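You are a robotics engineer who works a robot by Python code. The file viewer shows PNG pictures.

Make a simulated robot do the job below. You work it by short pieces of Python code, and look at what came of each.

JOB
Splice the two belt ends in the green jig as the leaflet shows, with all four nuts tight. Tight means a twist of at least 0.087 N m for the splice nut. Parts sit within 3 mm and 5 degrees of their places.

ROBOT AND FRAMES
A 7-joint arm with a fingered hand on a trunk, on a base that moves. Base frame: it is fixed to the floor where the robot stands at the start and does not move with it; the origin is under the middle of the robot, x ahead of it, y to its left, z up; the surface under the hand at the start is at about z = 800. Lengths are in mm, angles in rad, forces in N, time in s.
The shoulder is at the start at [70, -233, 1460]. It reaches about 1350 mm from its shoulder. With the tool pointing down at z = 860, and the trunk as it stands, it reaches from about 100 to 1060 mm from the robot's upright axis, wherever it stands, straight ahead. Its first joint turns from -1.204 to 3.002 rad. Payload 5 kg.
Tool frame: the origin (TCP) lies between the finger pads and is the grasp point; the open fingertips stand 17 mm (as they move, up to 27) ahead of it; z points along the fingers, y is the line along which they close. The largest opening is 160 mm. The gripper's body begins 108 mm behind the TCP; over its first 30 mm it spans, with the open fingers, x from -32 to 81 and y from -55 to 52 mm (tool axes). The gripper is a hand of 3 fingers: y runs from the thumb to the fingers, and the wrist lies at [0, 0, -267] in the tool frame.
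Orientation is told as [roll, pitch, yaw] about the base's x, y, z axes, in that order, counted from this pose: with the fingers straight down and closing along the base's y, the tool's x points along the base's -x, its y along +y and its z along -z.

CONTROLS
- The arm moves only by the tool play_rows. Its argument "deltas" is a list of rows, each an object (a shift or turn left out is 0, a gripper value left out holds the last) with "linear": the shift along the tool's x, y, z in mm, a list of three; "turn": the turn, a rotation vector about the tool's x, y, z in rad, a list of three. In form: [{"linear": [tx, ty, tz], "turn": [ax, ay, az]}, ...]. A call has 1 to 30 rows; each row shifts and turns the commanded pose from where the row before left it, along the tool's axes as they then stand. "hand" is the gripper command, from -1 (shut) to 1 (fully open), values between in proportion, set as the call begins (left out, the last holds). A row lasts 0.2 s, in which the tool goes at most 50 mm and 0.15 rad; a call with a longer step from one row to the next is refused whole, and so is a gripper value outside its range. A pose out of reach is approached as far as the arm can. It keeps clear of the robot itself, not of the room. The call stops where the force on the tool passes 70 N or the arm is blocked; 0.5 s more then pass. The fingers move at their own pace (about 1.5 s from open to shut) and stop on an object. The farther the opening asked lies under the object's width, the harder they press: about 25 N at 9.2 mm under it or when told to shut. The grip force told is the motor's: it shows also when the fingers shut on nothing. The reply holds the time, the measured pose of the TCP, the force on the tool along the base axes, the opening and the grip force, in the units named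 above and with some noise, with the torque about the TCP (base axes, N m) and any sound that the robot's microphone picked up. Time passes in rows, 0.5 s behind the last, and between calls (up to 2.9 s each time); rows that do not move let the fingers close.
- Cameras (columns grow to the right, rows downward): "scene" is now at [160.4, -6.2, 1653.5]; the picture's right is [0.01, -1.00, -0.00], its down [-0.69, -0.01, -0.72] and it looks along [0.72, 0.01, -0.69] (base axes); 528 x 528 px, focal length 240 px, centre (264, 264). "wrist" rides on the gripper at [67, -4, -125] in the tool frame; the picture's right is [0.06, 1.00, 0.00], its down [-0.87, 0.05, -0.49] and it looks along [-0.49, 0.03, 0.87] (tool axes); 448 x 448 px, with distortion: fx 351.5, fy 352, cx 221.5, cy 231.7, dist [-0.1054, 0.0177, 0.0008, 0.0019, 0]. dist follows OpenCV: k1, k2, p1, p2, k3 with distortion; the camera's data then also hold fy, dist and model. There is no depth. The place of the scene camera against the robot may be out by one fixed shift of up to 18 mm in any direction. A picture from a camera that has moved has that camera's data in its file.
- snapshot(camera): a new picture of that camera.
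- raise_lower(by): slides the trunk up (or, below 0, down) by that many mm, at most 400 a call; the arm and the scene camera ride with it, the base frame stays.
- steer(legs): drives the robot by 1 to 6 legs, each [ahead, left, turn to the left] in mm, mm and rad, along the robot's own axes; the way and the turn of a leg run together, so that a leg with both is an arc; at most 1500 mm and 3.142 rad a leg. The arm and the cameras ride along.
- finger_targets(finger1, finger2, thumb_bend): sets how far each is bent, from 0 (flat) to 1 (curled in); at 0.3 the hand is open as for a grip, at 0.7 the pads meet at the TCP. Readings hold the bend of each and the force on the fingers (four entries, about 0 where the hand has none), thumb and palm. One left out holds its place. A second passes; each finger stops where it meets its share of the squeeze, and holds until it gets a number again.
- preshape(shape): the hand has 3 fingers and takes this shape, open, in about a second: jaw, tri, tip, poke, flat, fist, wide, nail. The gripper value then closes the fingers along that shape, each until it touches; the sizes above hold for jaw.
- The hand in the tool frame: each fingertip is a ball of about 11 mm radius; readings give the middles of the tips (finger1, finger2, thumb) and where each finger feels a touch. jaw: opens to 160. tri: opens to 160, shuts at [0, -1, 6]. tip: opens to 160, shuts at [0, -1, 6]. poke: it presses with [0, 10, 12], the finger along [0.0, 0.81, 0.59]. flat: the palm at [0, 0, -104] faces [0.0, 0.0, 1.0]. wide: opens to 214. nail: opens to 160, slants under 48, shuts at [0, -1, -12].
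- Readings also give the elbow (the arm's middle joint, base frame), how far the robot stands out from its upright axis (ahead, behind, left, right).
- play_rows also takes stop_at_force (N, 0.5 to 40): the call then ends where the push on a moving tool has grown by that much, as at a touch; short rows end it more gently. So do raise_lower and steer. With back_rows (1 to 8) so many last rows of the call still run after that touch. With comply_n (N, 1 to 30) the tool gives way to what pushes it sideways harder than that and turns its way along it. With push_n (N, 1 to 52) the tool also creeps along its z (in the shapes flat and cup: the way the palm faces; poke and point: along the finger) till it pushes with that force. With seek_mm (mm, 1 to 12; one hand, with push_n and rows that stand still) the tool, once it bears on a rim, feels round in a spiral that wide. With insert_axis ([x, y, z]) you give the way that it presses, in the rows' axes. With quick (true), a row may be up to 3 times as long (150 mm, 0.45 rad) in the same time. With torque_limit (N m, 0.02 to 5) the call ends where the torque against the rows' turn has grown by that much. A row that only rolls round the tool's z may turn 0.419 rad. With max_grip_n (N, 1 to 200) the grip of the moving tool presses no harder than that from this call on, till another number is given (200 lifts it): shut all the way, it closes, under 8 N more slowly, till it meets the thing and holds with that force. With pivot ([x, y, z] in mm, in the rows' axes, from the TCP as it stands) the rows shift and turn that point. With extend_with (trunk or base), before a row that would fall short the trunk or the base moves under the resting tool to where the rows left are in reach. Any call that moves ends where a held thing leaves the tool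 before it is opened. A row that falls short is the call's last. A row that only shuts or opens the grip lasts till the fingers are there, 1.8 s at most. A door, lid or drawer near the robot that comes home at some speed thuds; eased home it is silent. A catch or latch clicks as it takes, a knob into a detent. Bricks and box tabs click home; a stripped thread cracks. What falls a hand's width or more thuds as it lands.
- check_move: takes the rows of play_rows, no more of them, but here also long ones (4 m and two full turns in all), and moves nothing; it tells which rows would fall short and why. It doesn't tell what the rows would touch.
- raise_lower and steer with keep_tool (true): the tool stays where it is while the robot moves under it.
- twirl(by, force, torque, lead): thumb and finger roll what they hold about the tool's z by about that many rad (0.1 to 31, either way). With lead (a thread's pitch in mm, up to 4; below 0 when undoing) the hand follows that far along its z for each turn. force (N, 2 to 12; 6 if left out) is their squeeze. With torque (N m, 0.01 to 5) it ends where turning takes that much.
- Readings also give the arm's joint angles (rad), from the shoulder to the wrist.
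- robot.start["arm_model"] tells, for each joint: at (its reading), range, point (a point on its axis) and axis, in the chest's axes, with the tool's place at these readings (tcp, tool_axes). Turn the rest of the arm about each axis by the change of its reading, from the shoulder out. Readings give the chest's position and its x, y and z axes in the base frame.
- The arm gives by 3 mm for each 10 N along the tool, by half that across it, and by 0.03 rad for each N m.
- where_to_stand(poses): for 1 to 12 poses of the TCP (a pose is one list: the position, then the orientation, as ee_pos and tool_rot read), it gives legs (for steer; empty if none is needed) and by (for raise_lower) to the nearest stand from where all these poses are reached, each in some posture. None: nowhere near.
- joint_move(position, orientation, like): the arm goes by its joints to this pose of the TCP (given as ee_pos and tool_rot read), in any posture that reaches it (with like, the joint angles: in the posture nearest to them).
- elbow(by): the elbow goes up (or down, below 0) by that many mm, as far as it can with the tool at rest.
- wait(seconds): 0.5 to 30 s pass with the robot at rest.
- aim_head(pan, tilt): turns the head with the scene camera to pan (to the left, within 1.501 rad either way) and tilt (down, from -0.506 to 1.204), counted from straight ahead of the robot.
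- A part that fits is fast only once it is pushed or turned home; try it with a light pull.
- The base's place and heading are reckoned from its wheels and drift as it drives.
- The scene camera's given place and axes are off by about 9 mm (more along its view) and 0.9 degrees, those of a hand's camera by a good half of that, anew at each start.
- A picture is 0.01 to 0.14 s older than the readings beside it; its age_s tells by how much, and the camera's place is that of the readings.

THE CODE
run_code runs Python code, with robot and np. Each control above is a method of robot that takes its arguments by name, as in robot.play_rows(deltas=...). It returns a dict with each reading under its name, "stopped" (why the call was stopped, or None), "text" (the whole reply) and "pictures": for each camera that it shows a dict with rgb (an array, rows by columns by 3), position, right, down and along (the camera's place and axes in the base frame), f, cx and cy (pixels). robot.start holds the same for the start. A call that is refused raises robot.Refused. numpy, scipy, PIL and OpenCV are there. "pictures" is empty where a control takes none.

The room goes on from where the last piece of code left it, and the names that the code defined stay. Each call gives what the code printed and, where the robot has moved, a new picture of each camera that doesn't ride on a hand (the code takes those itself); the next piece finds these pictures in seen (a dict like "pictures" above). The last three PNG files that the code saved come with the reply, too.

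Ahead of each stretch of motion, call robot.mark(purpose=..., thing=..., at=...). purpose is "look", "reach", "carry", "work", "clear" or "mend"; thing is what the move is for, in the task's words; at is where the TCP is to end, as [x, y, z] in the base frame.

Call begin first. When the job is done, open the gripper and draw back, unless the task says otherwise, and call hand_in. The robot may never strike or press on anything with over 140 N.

Request:
begin()

```text
The code runs in /workdir/runs/start0.
time: 0.0
ee_pos: [606.7, -339.7, 1174.7]
tool_rot: [0.0, 0.0, 0.0]
force: [-0.1, 0.2, 0.2]
ft_torque: [-0.02, 0.01, 0.01]
opening: 159.9
gripper_force: 0.1
shape: jaw
bend: [0.3, 0.3, 0.3]
finger forces: [0.0, 0.1, 0.0, 0.0, 0.0, 0.0]
fingertips: [[14.4, 89.6, 6.6], [-15.2, 89.6, 7.7], [0.2, -92.4, 4.2]]
joint angles: [-0.681, 2.374, 0.518, 2.22, -0.951, 0.276, 1.211]
elbow: [359.1, -610.8, 1760.9]
trunk travel left (down, up): [-850.0, 90.0]
robot x, y, heading: [-4.6, 0.3, -0.0]
stands out: [663.0, 280.0, 280.0, 716.0]
chest position: [3.9, -6.9, 1459.3]
chest axes: [[1.0, 0.0, -0.0036], [0.0, 1.0, 0.0045], [0.0036, -0.0045, 1.0]]
head pan, tilt: [0.012, 0.763]
at 0 s; pictures: scene
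```

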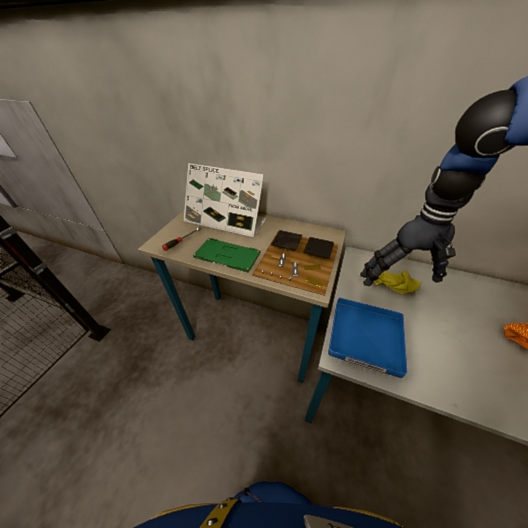

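```python
import numpy as np, cv2, json
from PIL import Image
s=robot.start
print(s.keys())
for k,v in s.items():
    if k not in('pictures','text'): print(k,v)
for k,p in s['pictures'].items():
    print(k,{a:b for a,b in p.items() if a!='rgb'})
im=s['pictures']['scene']['rgb']
Image.fromarray(im[150:320,130:360]).resize((1380,1020),Image.LANCZOS).save('a.png')
r=robot.snapshot(camera='wrist')
p=r['pictures']['wrist']
print({a:b for a,b in p.items() if a!='rgb'})
Image.fromarray(p['rgb']).save('b.png')
```

```text
dict_keys(['stopped', 'text', 'time', 'ee_pos', 'tool_rot', 'force', 'ft_torque', 'opening', 'gripper_force', 'shape', 'bend', 'finger forces', 'fingertips', 'joint angles', 'elbow', 'trunk travel left (down, up)', 'robot x, y, heading', 'stands out', 'chest position', 'chest axes', 'head pan, tilt', 'pictures', 'arm_model'])
stopped None
time 0.0
ee_pos [606.7, -339.7, 1174.7]
tool_rot [0.0, 0.0, 0.0]
force [-0.1, 0.2, 0.2]
ft_torque [-0.02, 0.01, 0.01]
opening 159.9
gripper_force 0.1
shape jaw
bend [0.3, 0.3, 0.3]
finger forces [0.0, 0.1, 0.0, 0.0, 0.0, 0.0]
fingertips [[14.4, 89.6, 6.6], [-15.2, 89.6, 7.7], [0.2, -92.4, 4.2]]
joint angles [-0.681, 2.374, 0.518, 2.22, -0.951, 0.276, 1.211]
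elbow [359.1, -610.8, 1760.9]
trunk travel left (down, up) [-850.0, 90.0]
robot x, y, heading [-4.6, 0.3, -0.0]
stands out [663.0, 280.0, 280.0, 716.0]
chest position [3.9, -6.9, 1459.3]
chest axes [[1.0, 0.0, -0.0036], [0.0, 1.0, 0.0045], [0.0036, -0.0045, 1.0]]
head pan, tilt [0.012, 0.763]
arm_model {'at': [-0.68155, 2.37347, 0.51889, 2.22006, -0.9512, 0.27559, 1.21143], 'range': [[-1.15192, 2.96706], [-0.40143, 2.56563], [-2.56563, 2.56563], [0.03491, 2.51327], [-1.46608, 1.46608], [-2.00713, 2.00713], [-3.00197, 3.00197]], 'point': [[64.8, -138.6, 1.4], [64.8, -226.6, 1.8], [140.8, -343.2, 96.7], [351.7, -601.9, 307.7], [571.4, -317.0, 80.0], [596.0, -326.7, -10.5], [596.4, -327.2, -65.5]], 'axis': [[0.0, -1.0, 0.0045], [-0.7789, 0.0029, 0.6271], [0.4511, -0.6922, 0.5634], [-0.0079, 0.6281, 0.7781], [0.8989, -0.3364, 0.2807], [0.352, 0.936, -0.0057], [0.0064, -0.0085, -0.9999]], 'slides': [False, False, False, False, False, False, False], 'tcp': [597.7, -329.0, -277.2], 'tool_axes': [[-1.0, 0.0004, -0.0064], [0.0004, 1.0, -0.0085], [0.0064, -0.0085, -0.9999]]}
scene {'position': array([ 160.4,   -6.2, 1653.5]), 'right': array([ 0.0125, -0.9999, -0.0046]), 'down': array([-0.694 , -0.0053, -0.7199]), 'along': array([ 0.7198,  0.0122, -0.694 ]), 'f': 239.8, 'cx': 264.0, 'cy': 264.0, 'age_s': 0.023}
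wrist {'position': array([ 540.9, -342.8, 1300.2]), 'right': array([-0.062 ,  0.9981,  0.0019]), 'down': array([0.8695, 0.0531, 0.491 ]), 'along': array([ 0.4899,  0.0321, -0.8712]), 'f': 351.5, 'cx': 221.5, 'cy': 231.7, 'fy': 352.0, 'dist': array([-0.1054,  0.0177,  0.0008,  0.0019,  0.    ]), 'model': 'radial', 'age_s': 0.041}
{'position': array([ 540.9, -342.8, 1300.2]), 'right': array([-0.062 ,  0.9981,  0.0019]), 'down': array([0.8695, 0.0531, 0.491 ]), 'along': array([ 0.4899,  0.0321, -0.8712]), 'f': 351.5, 'cx': 221.5, 'cy': 231.7, 'fy': 352.0, 'dist': array([-0.1054,  0.0177,  0.0008,  0.0019,  0.    ]), 'model': 'radial', 'age_s': 0.041}
at 0 s; pictures: a.png, b.png
```

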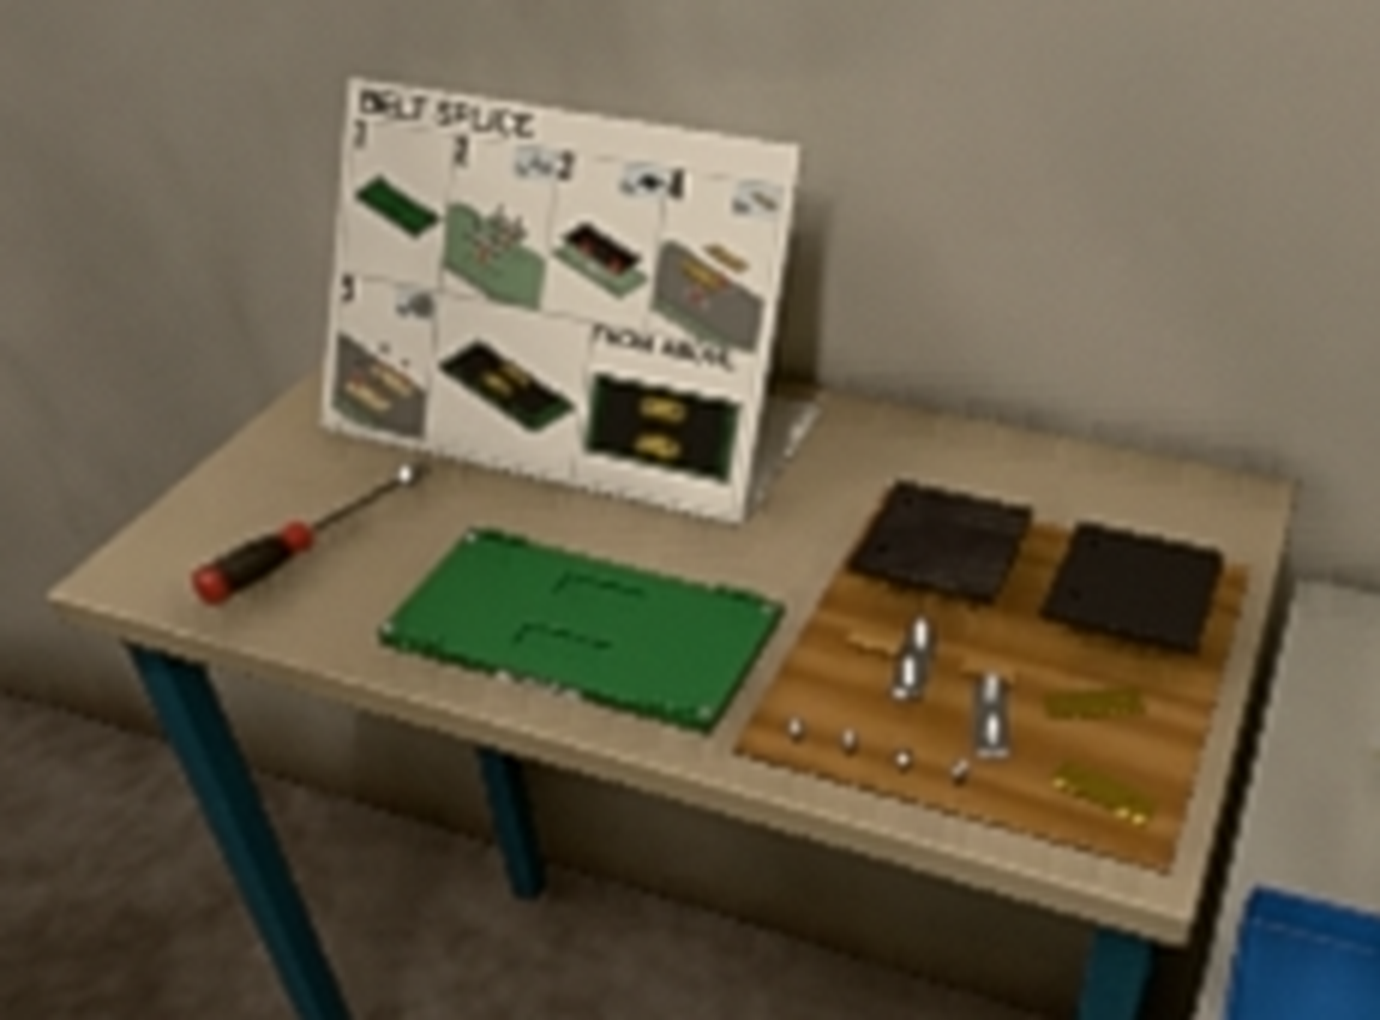

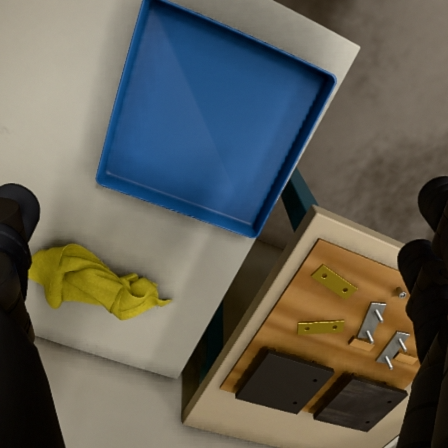

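```python
from scipy.spatial.transform import Rotation as Rot
def ray(p,u,v):
    if 'dist' in p:
        K=np.array([[p['f'],0,p['cx']],[0,p['fy'],p['cy']],[0,0,1]])
        x,y=cv2.undistortPointsIter(np.array([[[u,v]]],float),K,np.array(p['dist']),None,None,(3,50,1e-9))[0,0]
    else:
        x=(u-p['cx'])/p['f'];y=(v-p['cy'])/p['f']
    d=x*np.array(p['right'])+y*np.array(p['down'])+np.array(p['along'])
    return np.array(p['position'],float),d/np.linalg.norm(d)
def onz(p,u,v,z=800):
    o,d=ray(p,u,v); return o+d*(z-o[2])/d[2]
def proj(p,X):
    X=np.atleast_2d(np.array(X,float))-p['position']
    C=np.stack([X@p['right'],X@p['down'],X@p['along']],1)
    if 'dist' in p:
        K=np.array([[p['f'],0,p['cx']],[0,p['fy'],p['cy']],[0,0,1]])
        return cv2.projectPoints(C,np.zeros(3),np.zeros(3),K,np.array(p['dist']))[0][:,0]
    return C[:,:2]/C[:,2:]*p['f']+[p['cx'],p['cy']]
def tri(obs):
    A=np.zeros((3,3));b=np.zeros(3)
    for p,u,v in obs:
        o,d=ray(p,u,v);M=np.eye(3)-np.outer(d,d);A+=M;b+=M@o
    X=np.linalg.solve(A,b)
    return X,[np.round(proj(p,X)[0]-[u,v],1) for p,u,v in obs]
np.set_printoptions(precision=2,suppress=True,linewidth=150)
S0=s['pictures']['scene'];W0=p
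def z2(u,v): return 130+u/6-0.5,150+v/6-0.5
for n,(u,v) in dict(tFL=(48,597),tFR=(1190,920),tBR=(1298,482),jFL=(380,635),jFR=(712,728),jBR=(785,600),jBL=(470,527),leafL=(325,430),leafR=(742,522),dh=(210,585),dt=(405,473),n1=(796,728),n4=(960,772),b1=(940,540),b2=(1135,585),brass1=(1095,703),brass2=(1105,795)).items():
    print(n,onz(S0,*z2(u,v)))
print(tri([(S0,*z2(1190,920)),(W0,314,206)]))
print(tri([(S0,*z2(1298,482)),(W0,182,422)]))
print(tri([(S0,*z2(1095,703)),(W0,321,327)]))
print(tri([(S0,*z2(1105,795)),(W0,334,281)]))
for uv in [(322,371),(405,375),(332,300),(319,366)]: print(uv,onz(S0,*uv))
Image.fromarray(W0['rgb'][200:448,170:448]).resize((1112,992),Image.LANCZOS).save('b.png')
```

```text
tFL [1159.21  706.66  800.  ]
tFR [ 802.51 -274.11  800.  ]
tBR [1344.86 -478.67  800.  ]
jFL [1109.36  389.6   800.  ]
jFR [995.96  87.1  800.  ]
jBR [1159.79   30.29  800.  ]
jBL [1266.22  337.77  800.  ]
leafL [1431.22  520.72  800.  ]
leafR [1275.84   74.76  800.  ]
dh [1177.34  562.92  800.  ]
dt [1354.77  419.88  800.  ]
n1 [996.52  17.33 800.  ]
n4 [ 948.02 -115.57  800.  ]
b1 [1248.95 -115.74  800.  ]
b2 [1183.32 -291.63  800.  ]
brass1 [1028.06 -234.48  800.  ]
brass2 [ 924.22 -228.74  800.  ]
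(array([ 699.5 , -228.88,  941.82]), [array([-0.4, -0.8]), array([-0.9, -2.7])])
(array([1086.67, -375.09,  977.  ]), [array([-0.6,  1.6]), array([-1.6,  4.8])])
(array([ 864.02, -190.96,  963.53]), [array([-0. , -0.4]), array([-0.1, -1.2])])
(array([ 791.37, -188.4 ,  954.76]), [array([-0.2, -1.1]), array([-0.6, -3.5])])
(322, 371) [ 507.36 -201.04  800.  ]
(405, 375) [ 496.77 -485.34  800.  ]
(332, 300) [ 818.19 -295.31  800.  ]
(319, 366) [ 524.78 -193.21  800.  ]
at 0 s; pictures: b.png
```

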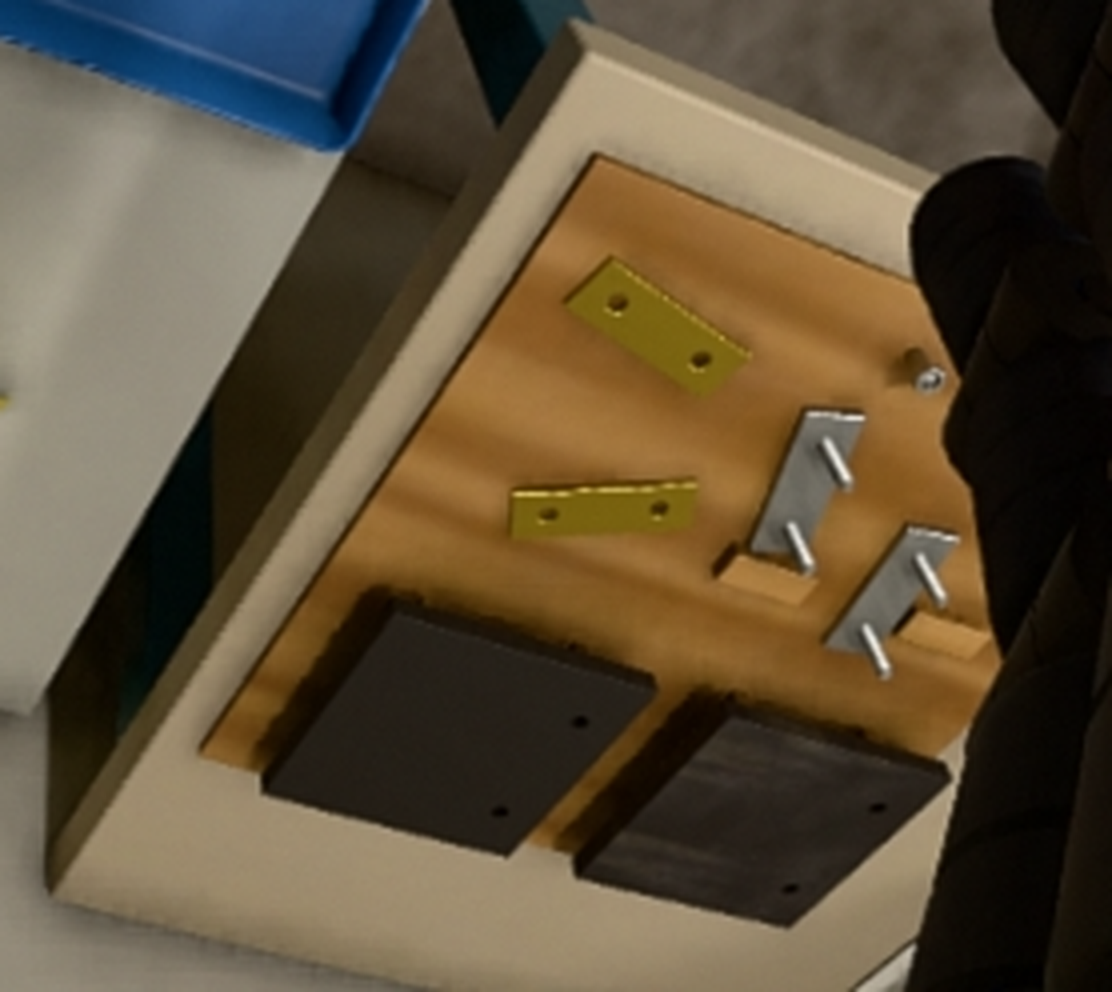

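```python
P={}
for n,(u,v) in dict(tFL=(48,597),tFR=(1190,920),tBR=(1298,482),jFL=(380,635),jFR=(712,728),jBR=(785,600),jBL=(470,527),leafL=(325,430),leafR=(742,522),dh=(210,585),dt=(405,473),n1=(796,728),n4=(960,772),b1=(940,540),b2=(1135,585),brass1=(1095,703),brass2=(1105,795)).items():
    P[n]=onz(S0,*z2(u,v),955);print(n,P[n])
e=P['tFL']-P['tFR'];print(np.linalg.norm(e),np.degrees(np.arctan2(e[1],e[0]))-90)
for uv in [(314,206),(182,422),(321,327),(334,281)]: print(onz(W0,*uv,955))
for uv in [(319,366),(405,378)]:print(onz(S0,*uv,800))
for uv in [(307,421),(301,381),(192,339)]:print(onz(S0,*uv,0))
print(robot.where_to_stand(poses=[[*P['brass2'][:2],965,0,0,-0.35],[*P['b2'][:2],975,0,0,-0.35],[940,170,975,0,0,-0.35],[940,170,975,0,0,1.22],[940,170,975,0,0,-1.92],[1000,450,975,0,0,-0.35]]))
```

```text
tFL [977.82 577.2  955.  ]
tFR [ 685.9  -225.46  955.  ]
tBR [1129.76 -392.87  955.  ]
jFL [937.02 317.72 955.  ]
jFR [844.22  70.15 955.  ]
jBR [978.3   23.67 955.  ]
jBL [1065.4  275.3  955. ]
leafL [1200.43  425.03  955.  ]
leafR [1073.27   60.06  955.  ]
dh [992.66 459.57 955.  ]
dt [1137.86  342.5   955.  ]
n1 [844.67  13.05 955.  ]
n4 [804.98 -95.71 955.  ]
b1 [1051.26  -95.85  955.  ]
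b2 [ 997.55 -239.79  955.  ]
brass1 [ 870.48 -193.02  955.  ]
brass2 [ 785.51 -188.33  955.  ]
854.094169310528 -19.986096930469444
[ 696.78 -231.44  955.  ]
[1108.67 -374.45  955.  ]
[ 874.42 -186.52  955.  ]
[ 796.41 -186.58  955.  ]
[ 524.78 -193.21  800.  ]
[ 486.72 -481.24  800.  ]
[ 539.93 -248.05    0.  ]
[ 766.06 -234.9     0.  ]
[1059.4   553.68    0.  ]
{'stopped': None, 'text': 'legs: [[225.0, 225.0, 0.0]]\nby: 0.0', 'legs': [[225.0, 225.0, 0.0]], 'by': 0.0, 'pictures': {}}
at 0 s; pictures: scene
```

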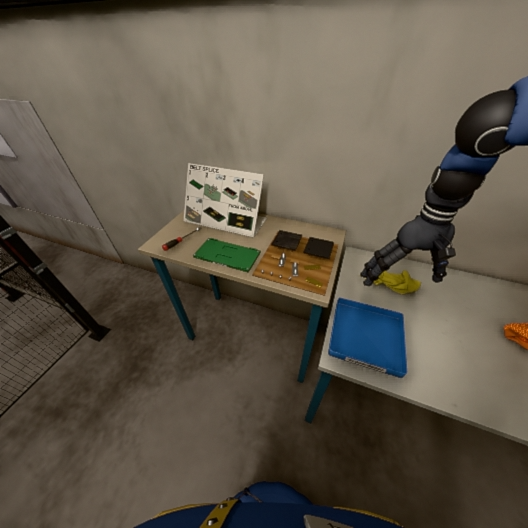

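```python
AM=s['arm_model']
q0=np.array(AM['at']);PT=np.array(AM['point']);AX=np.array(AM['axis']);AX/=np.linalg.norm(AX,axis=1)[:,None];RG=np.array(AM['range'])
TA=np.array(AM['tool_axes']).T
def fk(q,pts=False):
    R=np.eye(3);t=np.zeros(3);ps=[];axs=[]
    for i in range(7):
        ps.append(R@PT[i]+t);axs.append(R@AX[i])
        Ri=Rot.from_rotvec(AX[i]*(q[i]-q0[i])).as_matrix()
        t=t+R@(PT[i]-Ri@PT[i]);R=R@Ri
    p=R@np.array(AM['tcp'])+t
    return (p,R@TA,np.array(ps),np.array(axs)) if pts else (p,R@TA)
R0=np.diag([-1.,1,-1])
def rpy2R(rpy): return Rot.from_euler('xyz',rpy).as_matrix()@R0
def R2rpy(R): return Rot.from_matrix(R@R0.T).as_euler('xyz')
def ik(p,R,q,it=200,k=0.02):
    q=q.copy();mid=RG.mean(1);hw=(RG[:,1]-RG[:,0])/2
    for _ in range(it):
        pp,RR,ps,axs=fk(q,True)
        e=np.r_[(p-pp)/500,Rot.from_matrix(R@RR.T).as_rotvec()]
        J=np.vstack([np.cross(axs,pp-ps).T/500,axs.T])
        Jp=J.T@np.linalg.inv(J@J.T+1e-4*np.eye(6))
        dq=Jp@e+(np.eye(7)-Jp@J)@(-k*5*((q-mid)/hw)**5)
        dq*=min(1,0.2/np.abs(dq).max())
        q=np.clip(q+dq,RG[:,0],RG[:,1])
    return q,np.linalg.norm(e)
for ra,rl,h in [(300,520,1459),(300,520,1540),(250,560,1459),(330,600,1540)]:
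    print(ra,rl,h)
    for n,a,l,z,yaw in [('jig',840,489,965,0),('jig',840,489,965,1.57),('jig',840,489,965,-1.57),('jig+',840,489,1180,0),('brass2',807,93,965,0),('b2',1019,115,975,0),('drv',800,760,965,0)]:
        q,e=ik(np.array([a-ra,l-rl,z-h]),rpy2R([0,0,yaw]),q0,80)
        print('  ',n,yaw,q,round(e,3),fk(q,True)[2][3]+[ra,rl,h])
```

```text
300 520 1459
   jig 0 [-1.15  2.57  0.88  2.22 -0.9  -0.12  1.76] 0.424 [ 818.6    12.7  1639.73]
   jig 1.57 [-1.15  2.57  0.88  2.22 -0.9  -0.12  0.19] 0.424 [ 818.6    12.68 1639.7 ]
   jig -1.57 [-1.15  2.57  0.95  2.22 -1.01 -0.14  3.  ] 0.42 [ 818.54   14.06 1641.98]
   jig+ 0 [-1.03  2.57  1.12  2.28 -1.09  0.24  1.81] 0.187 [ 792.8    17.12 1700.02]
   brass2 0 [-0.92  2.21  0.25  2.24 -0.73 -0.11  1.  ] 0.0 [ 660.33 -149.39 1643.4 ]
   b2 0 [-1.09  2.43  0.46  1.82 -0.74  0.19  0.98] 0.0 [ 767.14  -58.68 1636.57]
   drv 0 [-1.15  2.57  1.1   2.18 -0.98 -0.13  2.17] 1.037 [ 818.04   16.52 1646.95]
300 520 1540
   jig 0 [-1.15  2.57  0.79  2.17 -0.81 -0.22  1.72] 0.582 [ 818.5    10.82 1717.99]
   jig 1.57 [-1.15  2.57  0.79  2.17 -0.81 -0.22  0.15] 0.582 [ 818.49   10.79 1717.96]
   jig -1.57 [-1.15  2.57  0.87  2.18 -0.94 -0.24  3.  ] 0.577 [ 818.6    12.61 1720.58]
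   jig+ 0 [-1.15  2.57  1.06  2.27 -1.06  0.08  1.8 ] 0.226 [ 818.2    16.01 1726.78]
   brass2 0 [-1.11  2.28  0.24  2.15 -0.59 -0.19  0.98] 0.0 [ 713.23 -126.87 1678.57]
   b2 0 [-1.15  2.5   0.39  1.76 -0.59  0.15  1.01] 0.097 [ 797.83  -29.52 1699.76]
   drv 0 [-1.15  2.57  1.02  2.17 -0.93 -0.25  2.15] 1.16 [ 818.37   15.29 1725.28]
250 560 1459
   jig 0 [-1.15  2.57  0.83  2.13 -0.88 -0.06  1.62] 0.338 [ 768.57   51.73 1638.27]
   jig 1.57 [-1.15  2.57  0.83  2.13 -0.88 -0.06  0.05] 0.338 [ 768.57   51.71 1638.24]
   jig -1.57 [-1.15  2.57  0.89  2.13 -0.95 -0.08  3.  ] 0.33 [ 768.6    52.99 1640.18]
   jig+ 0 [-1.01  2.57  1.04  2.2  -1.08  0.26  1.66] 0.121 [ 737.22   55.96 1708.44]
   brass2 0 [-0.92  2.21  0.24  2.11 -0.72 -0.01  0.91] 0.0 [ 609.61 -109.55 1644.16]
   b2 0 [-1.12  2.45  0.45  1.67 -0.73  0.28  0.9 ] 0.0 [ 726.97  -11.75 1627.32]
   drv 0 [-1.15  2.57  1.06  2.11 -0.96 -0.08  2.02] 0.933 [ 768.21   55.97 1645.7 ]
330 600 1540
   jig 0 [-1.15  2.57  0.69  2.24 -0.77 -0.28  1.64] 0.431 [ 848.16   88.47 1715.07]
   jig 1.57 [-1.15  2.57  0.69  2.24 -0.77 -0.28  0.07] 0.431 [ 848.15   88.45 1715.05]
   jig -1.57 [-1.15  2.57  0.75  2.25 -0.86 -0.29  3.  ] 0.443 [ 848.39   89.94 1716.85]
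   jig+ 0 [-1.07  2.57  0.94  2.38 -1.01  0.05  1.74] 0.073 [ 833.17   94.02 1757.48]
   brass2 0 [-0.99  2.11  0.12  2.13 -0.61 -0.17  0.79] 0.0 [ 661.11 -104.49 1673.83]
   b2 0 [-1.15  2.39  0.32  1.76 -0.59  0.14  0.88] 0.015 [ 790.2    -1.71 1682.11]
   drv 0 [-1.15  2.57  0.97  2.25 -0.92 -0.3   2.12] 1.009 [ 848.5    94.47 1723.7 ]
at 0 s; pictures: none, as the robot has not moved
```

```python
import time
def rv(ax,th):
    K=np.array([[0,-ax[2],ax[1]],[ax[2],0,-ax[0]],[-ax[1],ax[0],0]]);return np.eye(3)+np.sin(th)*K+(1-np.cos(th))*K@K
def fk(q,pts=False):
    R=np.eye(3);t=np.zeros(3);ps=[];axs=[]
    for i in range(7):
        ps.append(R@PT[i]+t);axs.append(R@AX[i])
        Ri=rv(AX[i],q[i]-q0[i])
        t=t+R@(PT[i]-Ri@PT[i]);R=R@Ri
    p=R@np.array(AM['tcp'])+t
    return (p,R@TA,np.array(ps),np.array(axs)) if pts else (p,R@TA)
t=time.time()
for dz in (-494,-380):
  print('dz',dz)
  for x in (450,550,650,750,850):
    row=[]
    for y in (-700,-600,-500,-400,-300,-200,-100,0,100,200):
        q,e=ik(np.array([x,y,dz]),rpy2R([0,0,0]),q0,40,k=0.01)
        m=np.minimum(q-RG[:,0],RG[:,1]-q)
        row.append('%4.2f/%d'%(m.min(),m.argmin()+1) if e<0.01 else '  x   ')
    print(x,' '.join(row))
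rng=np.random.default_rng(0)
for i in range(25):
    q,e=ik(np.array([540,-31,-494]),rpy2R([0,0,0]),rng.uniform(RG[:,0],RG[:,1]),80)
    if e<0.01: print(q,fk(q,True)[2][3])
print(time.time()-t)
```

```text
dz -494
450 0.55/5 0.39/4 0.25/4 0.15/4 0.07/1   x      x      x      x      x   
550 0.46/1 0.38/1 0.27/1 0.16/1 0.06/1   x      x      x      x      x   
650 0.22/1 0.21/1 0.16/1 0.10/1 0.03/1   x      x      x      x      x   
750 0.06/1 0.07/1 0.05/1 0.02/1   x      x      x      x      x      x   
850   x      x      x      x      x      x      x      x      x      x   
dz -380
450 0.46/5 0.32/4 0.17/4 0.06/4 0.00/4   x      x      x      x      x   
550 0.47/5 0.49/4 0.36/4 0.26/4 0.19/2 0.04/2   x      x      x      x   
650 0.45/2 0.40/2 0.33/2 0.23/2 0.12/2 0.00/2   x      x      x      x   
750 0.25/1 0.26/1 0.21/2 0.13/2 0.04/2   x      x      x      x      x   
850 0.07/1 0.10/1 0.09/2 0.02/2   x      x      x      x      x      x   
[ 1.65  0.41 -2.02  2.16 -1.18 -0.16  1.7 ] [ 592.71 -419.23   32.34]
[ 1.79  0.34 -2.19  2.17 -1.   -0.12  1.73] [ 596.59 -383.54   98.24]
[ 1.66  0.41 -2.02  2.16 -1.17 -0.15  1.7 ] [ 592.89 -418.47   34.05]
[ 1.65  0.41 -2.01  2.16 -1.18 -0.16  1.7 ] [ 592.66 -419.48   31.76]
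4.249615907669067
at 0 s; pictures: none, as the robot has not moved
```

```python
qB=np.array([1.65,0.41,-2.02,2.16,-1.18,-0.16,1.7])
for dz in (-580,-494,-380,-280):
  print('dz',dz)
  for x in (450,550,650,750,850):
    row=[]
    for y in (-700,-600,-500,-400,-300,-200,-100,0,100,200):
        q,e=ik(np.array([x,y,dz]),rpy2R([0,0,0]),qB,50,k=0.01)
        m=np.minimum(q-RG[:,0],RG[:,1]-q)
        row.append('%4.2f/%d'%(m.min(),m.argmin()+1) if e<0.01 else '  x   ')
    print(x,' '.join(row))
print(fk(np.zeros(7),True))
```

```text
dz -580
450 0.40/5 0.38/5 0.35/5 0.27/4 0.21/4 0.20/4 0.24/4 0.28/5 0.28/5 0.27/5
550 0.36/5 0.35/5 0.33/5 0.31/5 0.30/5 0.29/5 0.29/5 0.30/5 0.30/5 0.29/5
650 0.35/5 0.34/5 0.33/5 0.32/5 0.31/5 0.31/5 0.31/5 0.31/5 0.30/5 0.29/5
750 0.34/5 0.34/5 0.33/5 0.33/5 0.32/5 0.32/5 0.32/5 0.31/5 0.30/5 0.28/5
850 0.33/5 0.33/5 0.33/5 0.33/5 0.32/5 0.32/5 0.31/5 0.31/5 0.29/5 0.27/5
dz -494
450 0.20/5 0.19/5 0.18/5 0.17/4 0.10/4 0.09/4 0.13/4 0.21/4 0.30/5 0.29/5
550 0.20/5 0.19/5 0.20/5 0.21/5 0.23/5 0.25/5 0.28/5 0.29/5 0.30/5 0.30/5
650 0.22/5 0.22/5 0.22/5 0.23/5 0.25/5 0.27/5 0.28/5 0.30/5 0.30/5 0.29/5
750 0.24/5 0.24/5 0.24/5 0.25/5 0.26/5 0.28/5 0.29/5 0.29/5 0.29/5 0.28/5
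850 0.24/5 0.25/5 0.26/5 0.26/5 0.27/5 0.28/5 0.28/5 0.28/5 0.27/5 0.25/5
dz -380
450   x      x      x    0.04/5 0.00/4   x    0.03/4 0.12/4 0.25/4 0.32/5
550   x      x    0.03/5 0.09/5 0.16/5 0.21/4 0.24/4 0.30/5 0.31/5 0.31/5
650 0.04/5 0.06/5 0.10/5 0.14/5 0.18/5 0.23/5 0.26/5 0.29/5 0.30/5 0.30/5
750 0.10/5 0.12/5 0.14/5 0.17/5 0.20/5 0.23/5 0.26/5 0.27/5 0.28/5 0.27/5
850 0.13/5 0.15/5 0.17/5 0.19/5 0.21/5 0.23/5 0.25/5 0.26/5 0.25/5 0.24/5
dz -280
450   x      x      x      x      x      x    0.00/4 0.09/4 0.22/4 0.34/5
550   x      x      x    0.01/5 0.11/5 0.18/4 0.21/4 0.29/4 0.32/5 0.32/5
650   x      x    0.00/5 0.07/5 0.14/5 0.20/5 0.24/5 0.28/5 0.30/5 0.30/5
750 0.00/5 0.03/5 0.07/5 0.11/5 0.16/5 0.20/5 0.24/5 0.26/5 0.27/5 0.27/5
850 0.04/5 0.07/5 0.10/5 0.13/5 0.17/5 0.20/5 0.22/5 0.24/5 0.24/5 0.23/5
(array([   69.79,  -232.82, -1344.81]), array([[ 0.,  1.,  0.],
       [ 1., -0., -0.],
       [-0.,  0., -1.]]), array([[   64.8 ,  -138.6 ,     1.4 ],
       [   64.8 ,  -226.6 ,     1.8 ],
       [   65.44,  -227.38,  -166.65],
       [  104.56,  -229.2 ,  -559.58],
       [   68.45,  -231.16,  -983.82],
       [   68.84,  -231.69, -1078.1 ],
       [   68.99,  -231.92, -1133.1 ]]), array([[ 0., -1.,  0.],
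       [-1.,  0., -0.],
       [ 0., -0., -1.],
       [-0., -1.,  0.],
       [-1.,  0., -0.],
       [-0., -1.,  0.],
       [ 0., -0., -1.]]))
at 0 s; pictures: none, as the robot has not moved
```

```python
def show(r,keys=('stopped','time','ee_pos','tool_rot','force','ft_torque','opening','gripper_force','joint angles','chest position')):
    print({k:r.get(k) for k in keys})
qL,e=ik(np.array([520,130,1190-1535]),rpy2R([0,-0.63,0]),qB,100);print(qL,e,fk(qL,True)[2][3])
robot.mark(purpose='look',thing='leaflet',at=[965,300,1190])
r=robot.raise_lower(by=75);show(r)
try:
    r=robot.joint_move(position=[520,125,1190],orientation=[0,-0.63,0],like=[float(x) for x in qL]);print(r['text'])
except robot.Refused as ex: print('refused',ex)
```

```text
[ 2.11 -0.26 -2.07  2.34 -1.27 -0.39  2.57] 2.525239705986884e-05 [531.23 -49.4  262.14]
{'stopped': None, 'time': 1.4, 'ee_pos': [606.5, -340.4, 1249.3], 'tool_rot': [0.001, 0.002, 0.0], 'force': [0.1, 0.0, 0.5], 'ft_torque': [-0.01, -0.01, 0.0], 'opening': 159.9, 'gripper_force': 0.2, 'joint angles': [-0.682, 2.372, 0.518, 2.22, -0.951, 0.276, 1.21], 'chest position': [5.4, -7.0, 1534.6]}
refused it found no way there; nothing moved
at 1 s; pictures: scene
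```

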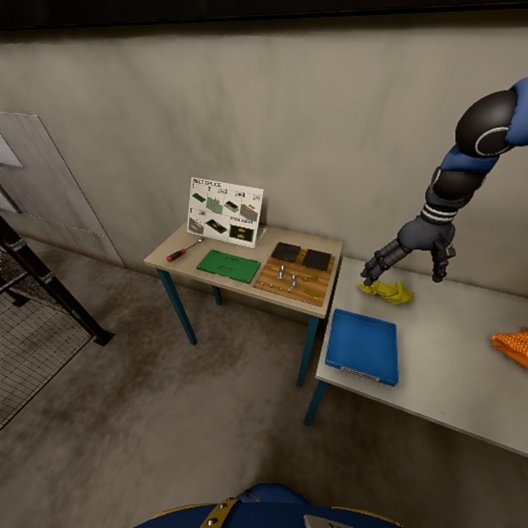

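```python
last=r
def pose_of(r): return np.array(r['ee_pos'],float),rpy2R(r['tool_rot'])
def row_between(p0,Ra,p1,Rb):
    return {'linear':[float(x) for x in Ra.T@(p1-p0)],'turn':[float(x) for x in Rot.from_matrix(Ra.T@Rb).as_rotvec()]}
pc,Rc=pose_of(last)
for pos,rpy in [([520,125,1190],[0,-0.63,0]),([560,-100,1190],[0,-0.63,0]),([600,-300,1190],[0,-0.63,0]),([560,0,965],[0,0,0]),([560,-200,965],[0,0,0]),([560,-400,965],[0,0,0]),([700,-400,965],[0,0,0]),([560,-600,965],[0,0,0]),([750,-600,965],[0,0,0])]:
    c=robot.check_move(deltas=[row_between(pc,Rc,np.array(pos,float),rpy2R(rpy))]);print(pos,rpy,c['text'])
```

```text
[520, 125, 1190] [0, -0.63, 0] would fall short: row 1 (row 1: joint 1, 2 at its end (1 is at the shoulder); short by 252.0 mm and 0.332 rad; another posture of the arm reaches the last pose; with extend_with the robot looks for a place from which the rows are in reach)
fingertips at the last pose, as now bent (base frame): [[510.0, 217.0, 1177.0], [534.0, 217.0, 1195.0], [522.0, 35.0, 1187.0]]
[560, -100, 1190] [0, -0.63, 0] would fall short: row 1 (row 1: joint 2, 4 at its end (1 is at the shoulder); short by 85.0 mm and 0.209 rad; the last pose is in reach with the trunk moved by -350.0 mm; with extend_with the robot looks for a place from which the rows are in reach)
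fingertips at the last pose, as now bent (base frame): [[550.0, -8.0, 1177.0], [574.0, -8.0, 1195.0], [562.0, -190.0, 1187.0]]
[600, -300, 1190] [0, -0.63, 0] would fall short: row 1 (row 1: joint 2, 4 at its end (1 is at the shoulder); short by 8.0 mm and 0.07 rad; the last pose is in reach with the trunk moved by -300.0 mm; with extend_with the robot looks for a place from which the rows are in reach)
fingertips at the last pose, as now bent (base frame): [[590.0, -208.0, 1178.0], [614.0, -208.0, 1195.0], [601.0, -390.0, 1188.0]]
[560, 0, 965] [0, 0, 0] would fall short: row 1 (row 1: joint 1, 2 at its end (1 is at the shoulder); short by 223.0 mm and 0.0 rad; another posture of the arm reaches the last pose; with extend_with the robot looks for a place from which the rows are in reach)
fingertips at the last pose, as now bent (base frame): [[544.0, 91.0, 960.0], [574.0, 91.0, 960.0], [559.0, -91.0, 961.0]]
[560, -200, 965] [0, 0, 0] would fall short: row 1 (row 1: joint 1, 2 at its end (1 is at the shoulder); short by 74.0 mm and 0.0 rad; another posture of the arm reaches the last pose; with extend_with the robot looks for a place from which the rows are in reach)
fingertips at the last pose, as now bent (base frame): [[544.0, -109.0, 960.0], [574.0, -109.0, 960.0], [559.0, -291.0, 961.0]]
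[560, -400, 965] [0, 0, 0] every row is in reach
fingertips at the last pose, as now bent (base frame): [[544.0, -309.0, 960.0], [574.0, -309.0, 960.0], [559.0, -491.0, 962.0]]
[700, -400, 965] [0, 0, 0] every row is in reach
fingertips at the last pose, as now bent (base frame): [[684.0, -309.0, 961.0], [714.0, -309.0, 961.0], [699.0, -491.0, 962.0]]
[560, -600, 965] [0, 0, 0] every row is in reach
fingertips at the last pose, as now bent (base frame): [[544.0, -509.0, 961.0], [574.0, -509.0, 961.0], [559.0, -691.0, 962.0]]
[750, -600, 965] [0, 0, 0] every row is in reach
fingertips at the last pose, as now bent (base frame): [[734.0, -509.0, 961.0], [764.0, -509.0, 961.0], [749.0, -691.0, 962.0]]
at 1 s; pictures: scene
```

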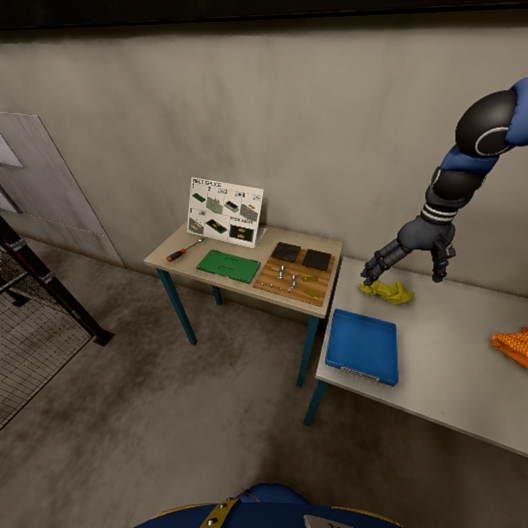

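```python
done=False
for pos,rpy in [([580,100,1190],[0,-0.63,0]),([600,0,1190],[0,-0.63,0]),([620,-100,1190],[0,-0.63,0.2]),([620,-200,1170],[0,-0.55,0.4])]:
    qs=[ik(np.array(pos)-[5,-7,1535],rpy2R(rpy),qq,60,k=kk) for qq,kk in((qB,0.0),(qB,0.02))]
    for like in [[float(x) for x in qs[0][0]],None]:
        try:
            kw={} if like is None else {'like':like}
            r=robot.joint_move(position=pos,orientation=rpy,**kw);print(pos,like,r['text']);done=True;last=r;break
        except robot.Refused as ex: print(pos,like and np.round(like,2),'refused',ex)
    if done:break
```

```text
[580, 100, 1190] [ 1.91 -0.05 -1.98  2.29 -1.47 -0.48  2.37] refused it found no way there; nothing moved
[580, 100, 1190] None refused it found no way there; nothing moved
[600, 0, 1190] [ 1.89  0.17 -2.03  2.39 -1.45 -0.57  2.26] refused it found no way there; nothing moved
[600, 0, 1190] None refused it found no way there; nothing moved
[620, -100, 1190] [ 1.85  0.59 -2.03  2.47 -1.22 -0.71  1.62] refused it found no way there; nothing moved
[620, -100, 1190] None refused it found no way there; nothing moved
[620, -200, 1170] [1.8038801596146918, 0.9930833064159751, -2.024050532123963, 2.4338275128705873, -0.9624701783562264, -0.5540214666539521, 0.8829026482756811] time: 13.7
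ee_pos: [620.1, -199.4, 1170.1]
tool_rot: [0.001, -0.552, 0.398]
force: [0.2, -0.6, -0.1]
ft_torque: [-0.01, 0.0, 0.02]
opening: 160.0
gripper_force: 0.1
shape: jaw
bend: [0.3, 0.3, 0.3]
finger forces: [0.0, 0.0, 0.0, 0.0, 0.0, 0.0]
fingertips: [[15.0, 90.1, 6.4], [-14.9, 90.0, 6.8], [0.2, -92.4, 4.2]]
joint angles: [1.759, 0.993, -1.953, 2.447, -1.019, -0.565, 0.911]
elbow: [404.6, -684.3, 1584.3]
trunk travel left (down, up): [-925.0, 15.0]
robot x, y, heading: [-4.6, 0.3, -0.0]
stands out: [678.0, 280.0, 280.0, 780.0]
chest position: [5.9, -7.7, 1536.3]
chest axes: [[1.0, 0.0, -0.0035], [0.0, 1.0, 0.0046], [0.0035, -0.0046, 1.0]]
head pan, tilt: [0.012, 0.763]
at 14 s; pictures: scene
```

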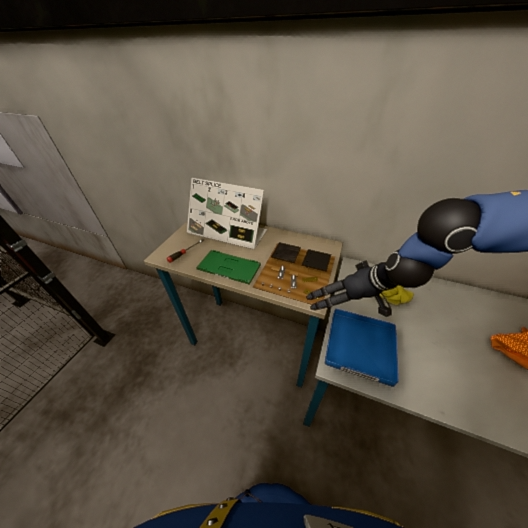

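```python
def snap(cam='wrist',name=None,scale=2,crop=None):
    r=robot.snapshot(camera=cam);p=r['pictures'][cam]
    if name: save(p,name,scale,crop)
    return p
def save(p,name,scale=2,crop=None):
    im=p['rgb'] if isinstance(p,dict) else p
    if crop: im=im[crop[1]:crop[3],crop[0]:crop[2]]
    Image.fromarray(im).resize((int(im.shape[1]*scale),int(im.shape[0]*scale)),Image.BICUBIC).save(name)
W1=snap('wrist','a.png')
robot.mark(purpose='look',thing='leaflet and parts',at=[911,-12,1170])
r=robot.steer(legs=[[329,454,-0.349]]);print(r['text']);last=r
W2=snap('wrist','b.png')
```

```text
time: 17.1
ee_pos: [911.3, -7.8, 1170.6]
tool_rot: [0.003, -0.553, 0.042]
force: [-0.2, 0.2, -0.4]
ft_torque: [-0.01, 0.0, 0.02]
opening: 160.0
gripper_force: 0.1
shape: jaw
bend: [0.3, 0.3, 0.3]
finger forces: [0.1, 0.0, 0.0, 0.1, 0.1, 0.0]
fingertips: [[15.0, 90.1, 6.4], [-14.9, 90.0, 6.8], [0.2, -92.4, 4.2]]
joint angles: [1.759, 0.997, -1.953, 2.449, -1.019, -0.565, 0.908]
elbow: [538.8, -386.1, 1586.0]
trunk travel left (down, up): [-927.0, 13.0]
robot x, y, heading: [399.6, 400.2, -0.36]
stands out: [676.0, 280.0, 280.0, 783.0]
chest position: [403.8, 387.6, 1536.4]
chest axes: [[0.9369, -0.3496, -0.0029], [0.3496, 0.9369, 0.0054], [0.0008, -0.0061, 1.0]]
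head pan, tilt: [0.012, 0.763]
at 17 s; pictures: scene, a.png, b.png
```

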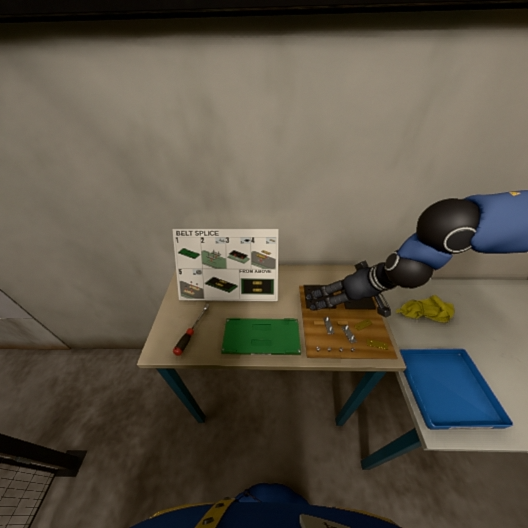

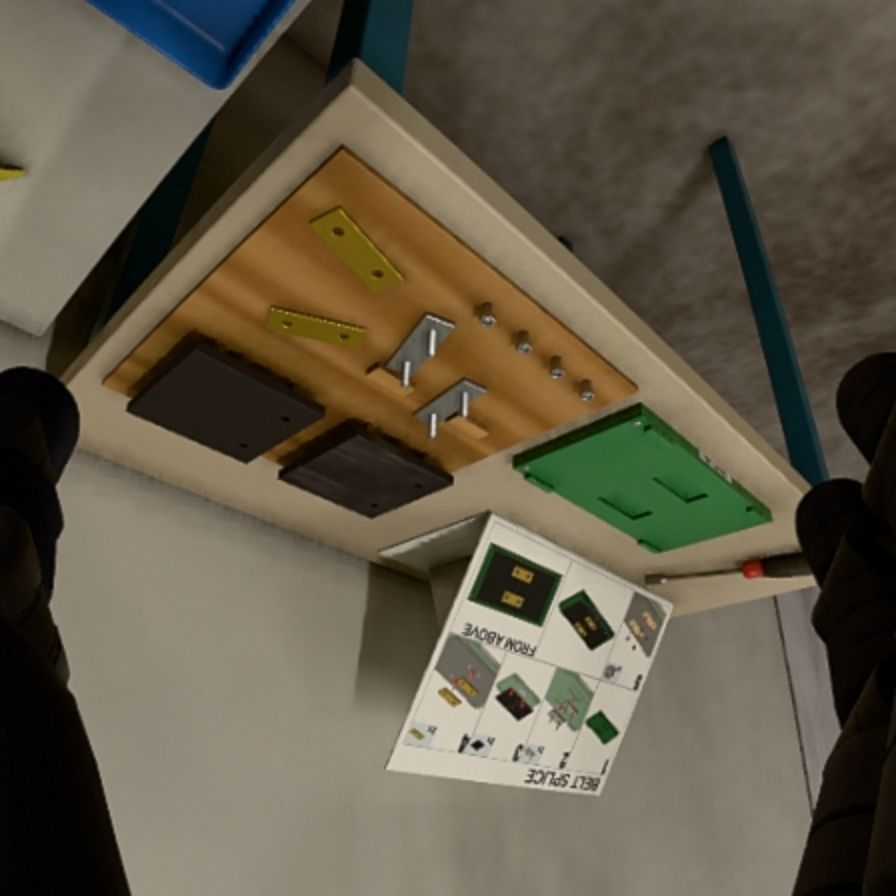

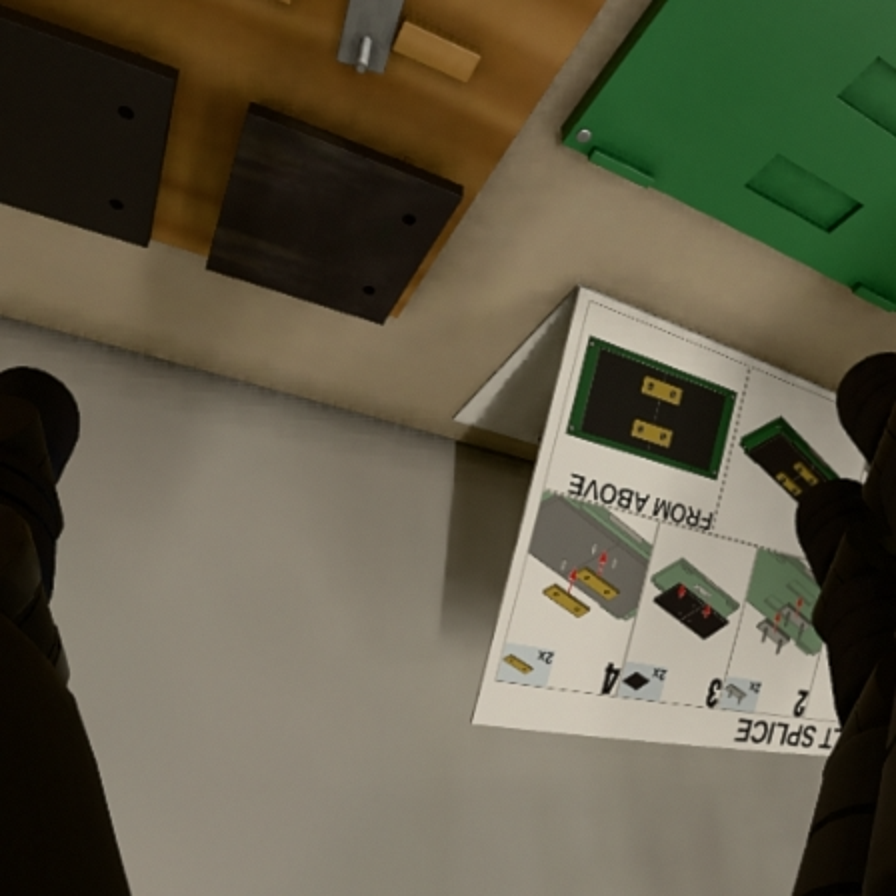

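```python
def avgsnap(cam='wrist',n=6):
    ps=[snap(cam) for _ in range(n)]
    p=dict(ps[0]);p['rgb']=np.clip(np.mean([x['rgb'] for x in ps],0)+.5,0,255).astype(np.uint8)
    for k in('position','right','down','along'): p[k]=np.mean([x[k] for x in ps],0)
    return p
W2=avgsnap();S2=avgsnap('scene')
def rect(p,O,U,V,w,h,sc):
    xs,ys=np.meshgrid((np.arange(int(w*sc))+.5)/sc,(np.arange(int(h*sc))+.5)/sc)
    X=np.array(O)+xs[...,None]*np.array(U)+ys[...,None]*np.array(V)
    uv=proj(p,X.reshape(-1,3)).reshape(*xs.shape,2).astype(np.float32)
    return cv2.remap(p['rgb'],uv[...,0],uv[...,1],cv2.INTER_CUBIC)
def hom(p,quad,W,H):
    q=np.array([ray(p,*c)[1] for c in quad]);B=np.array([p['right'],p['down'],p['along']]);c=q@B.T;c=c[:,:2]/c[:,2:]
    M=cv2.getPerspectiveTransform(np.float32([[0,0],[W,0],[W,H],[0,H]]),c.astype(np.float32))
    xs,ys=np.meshgrid(np.arange(W),np.arange(H));n=np.stack([xs,ys,np.ones_like(xs)],-1)@M.T;n/=n[...,2:]
    uv=proj(p,p['position']+n.reshape(-1,3)@B).reshape(H,W,2).astype(np.float32)
    return cv2.remap(p['rgb'],uv[...,0],uv[...,1],cv2.INTER_CUBIC)
Image.fromarray(hom(W1,[(299,397),(193,384),(245,256),(337,301)],1170,830)).save('a.png')
save(W2['rgb'][::-1,::-1],'b.png',4.5,(0,60,225,315))
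save(S2,'c.png',5,(130,220,410,375))
```

```text
at 17 s; pictures: a.png, b.png, c.png
```

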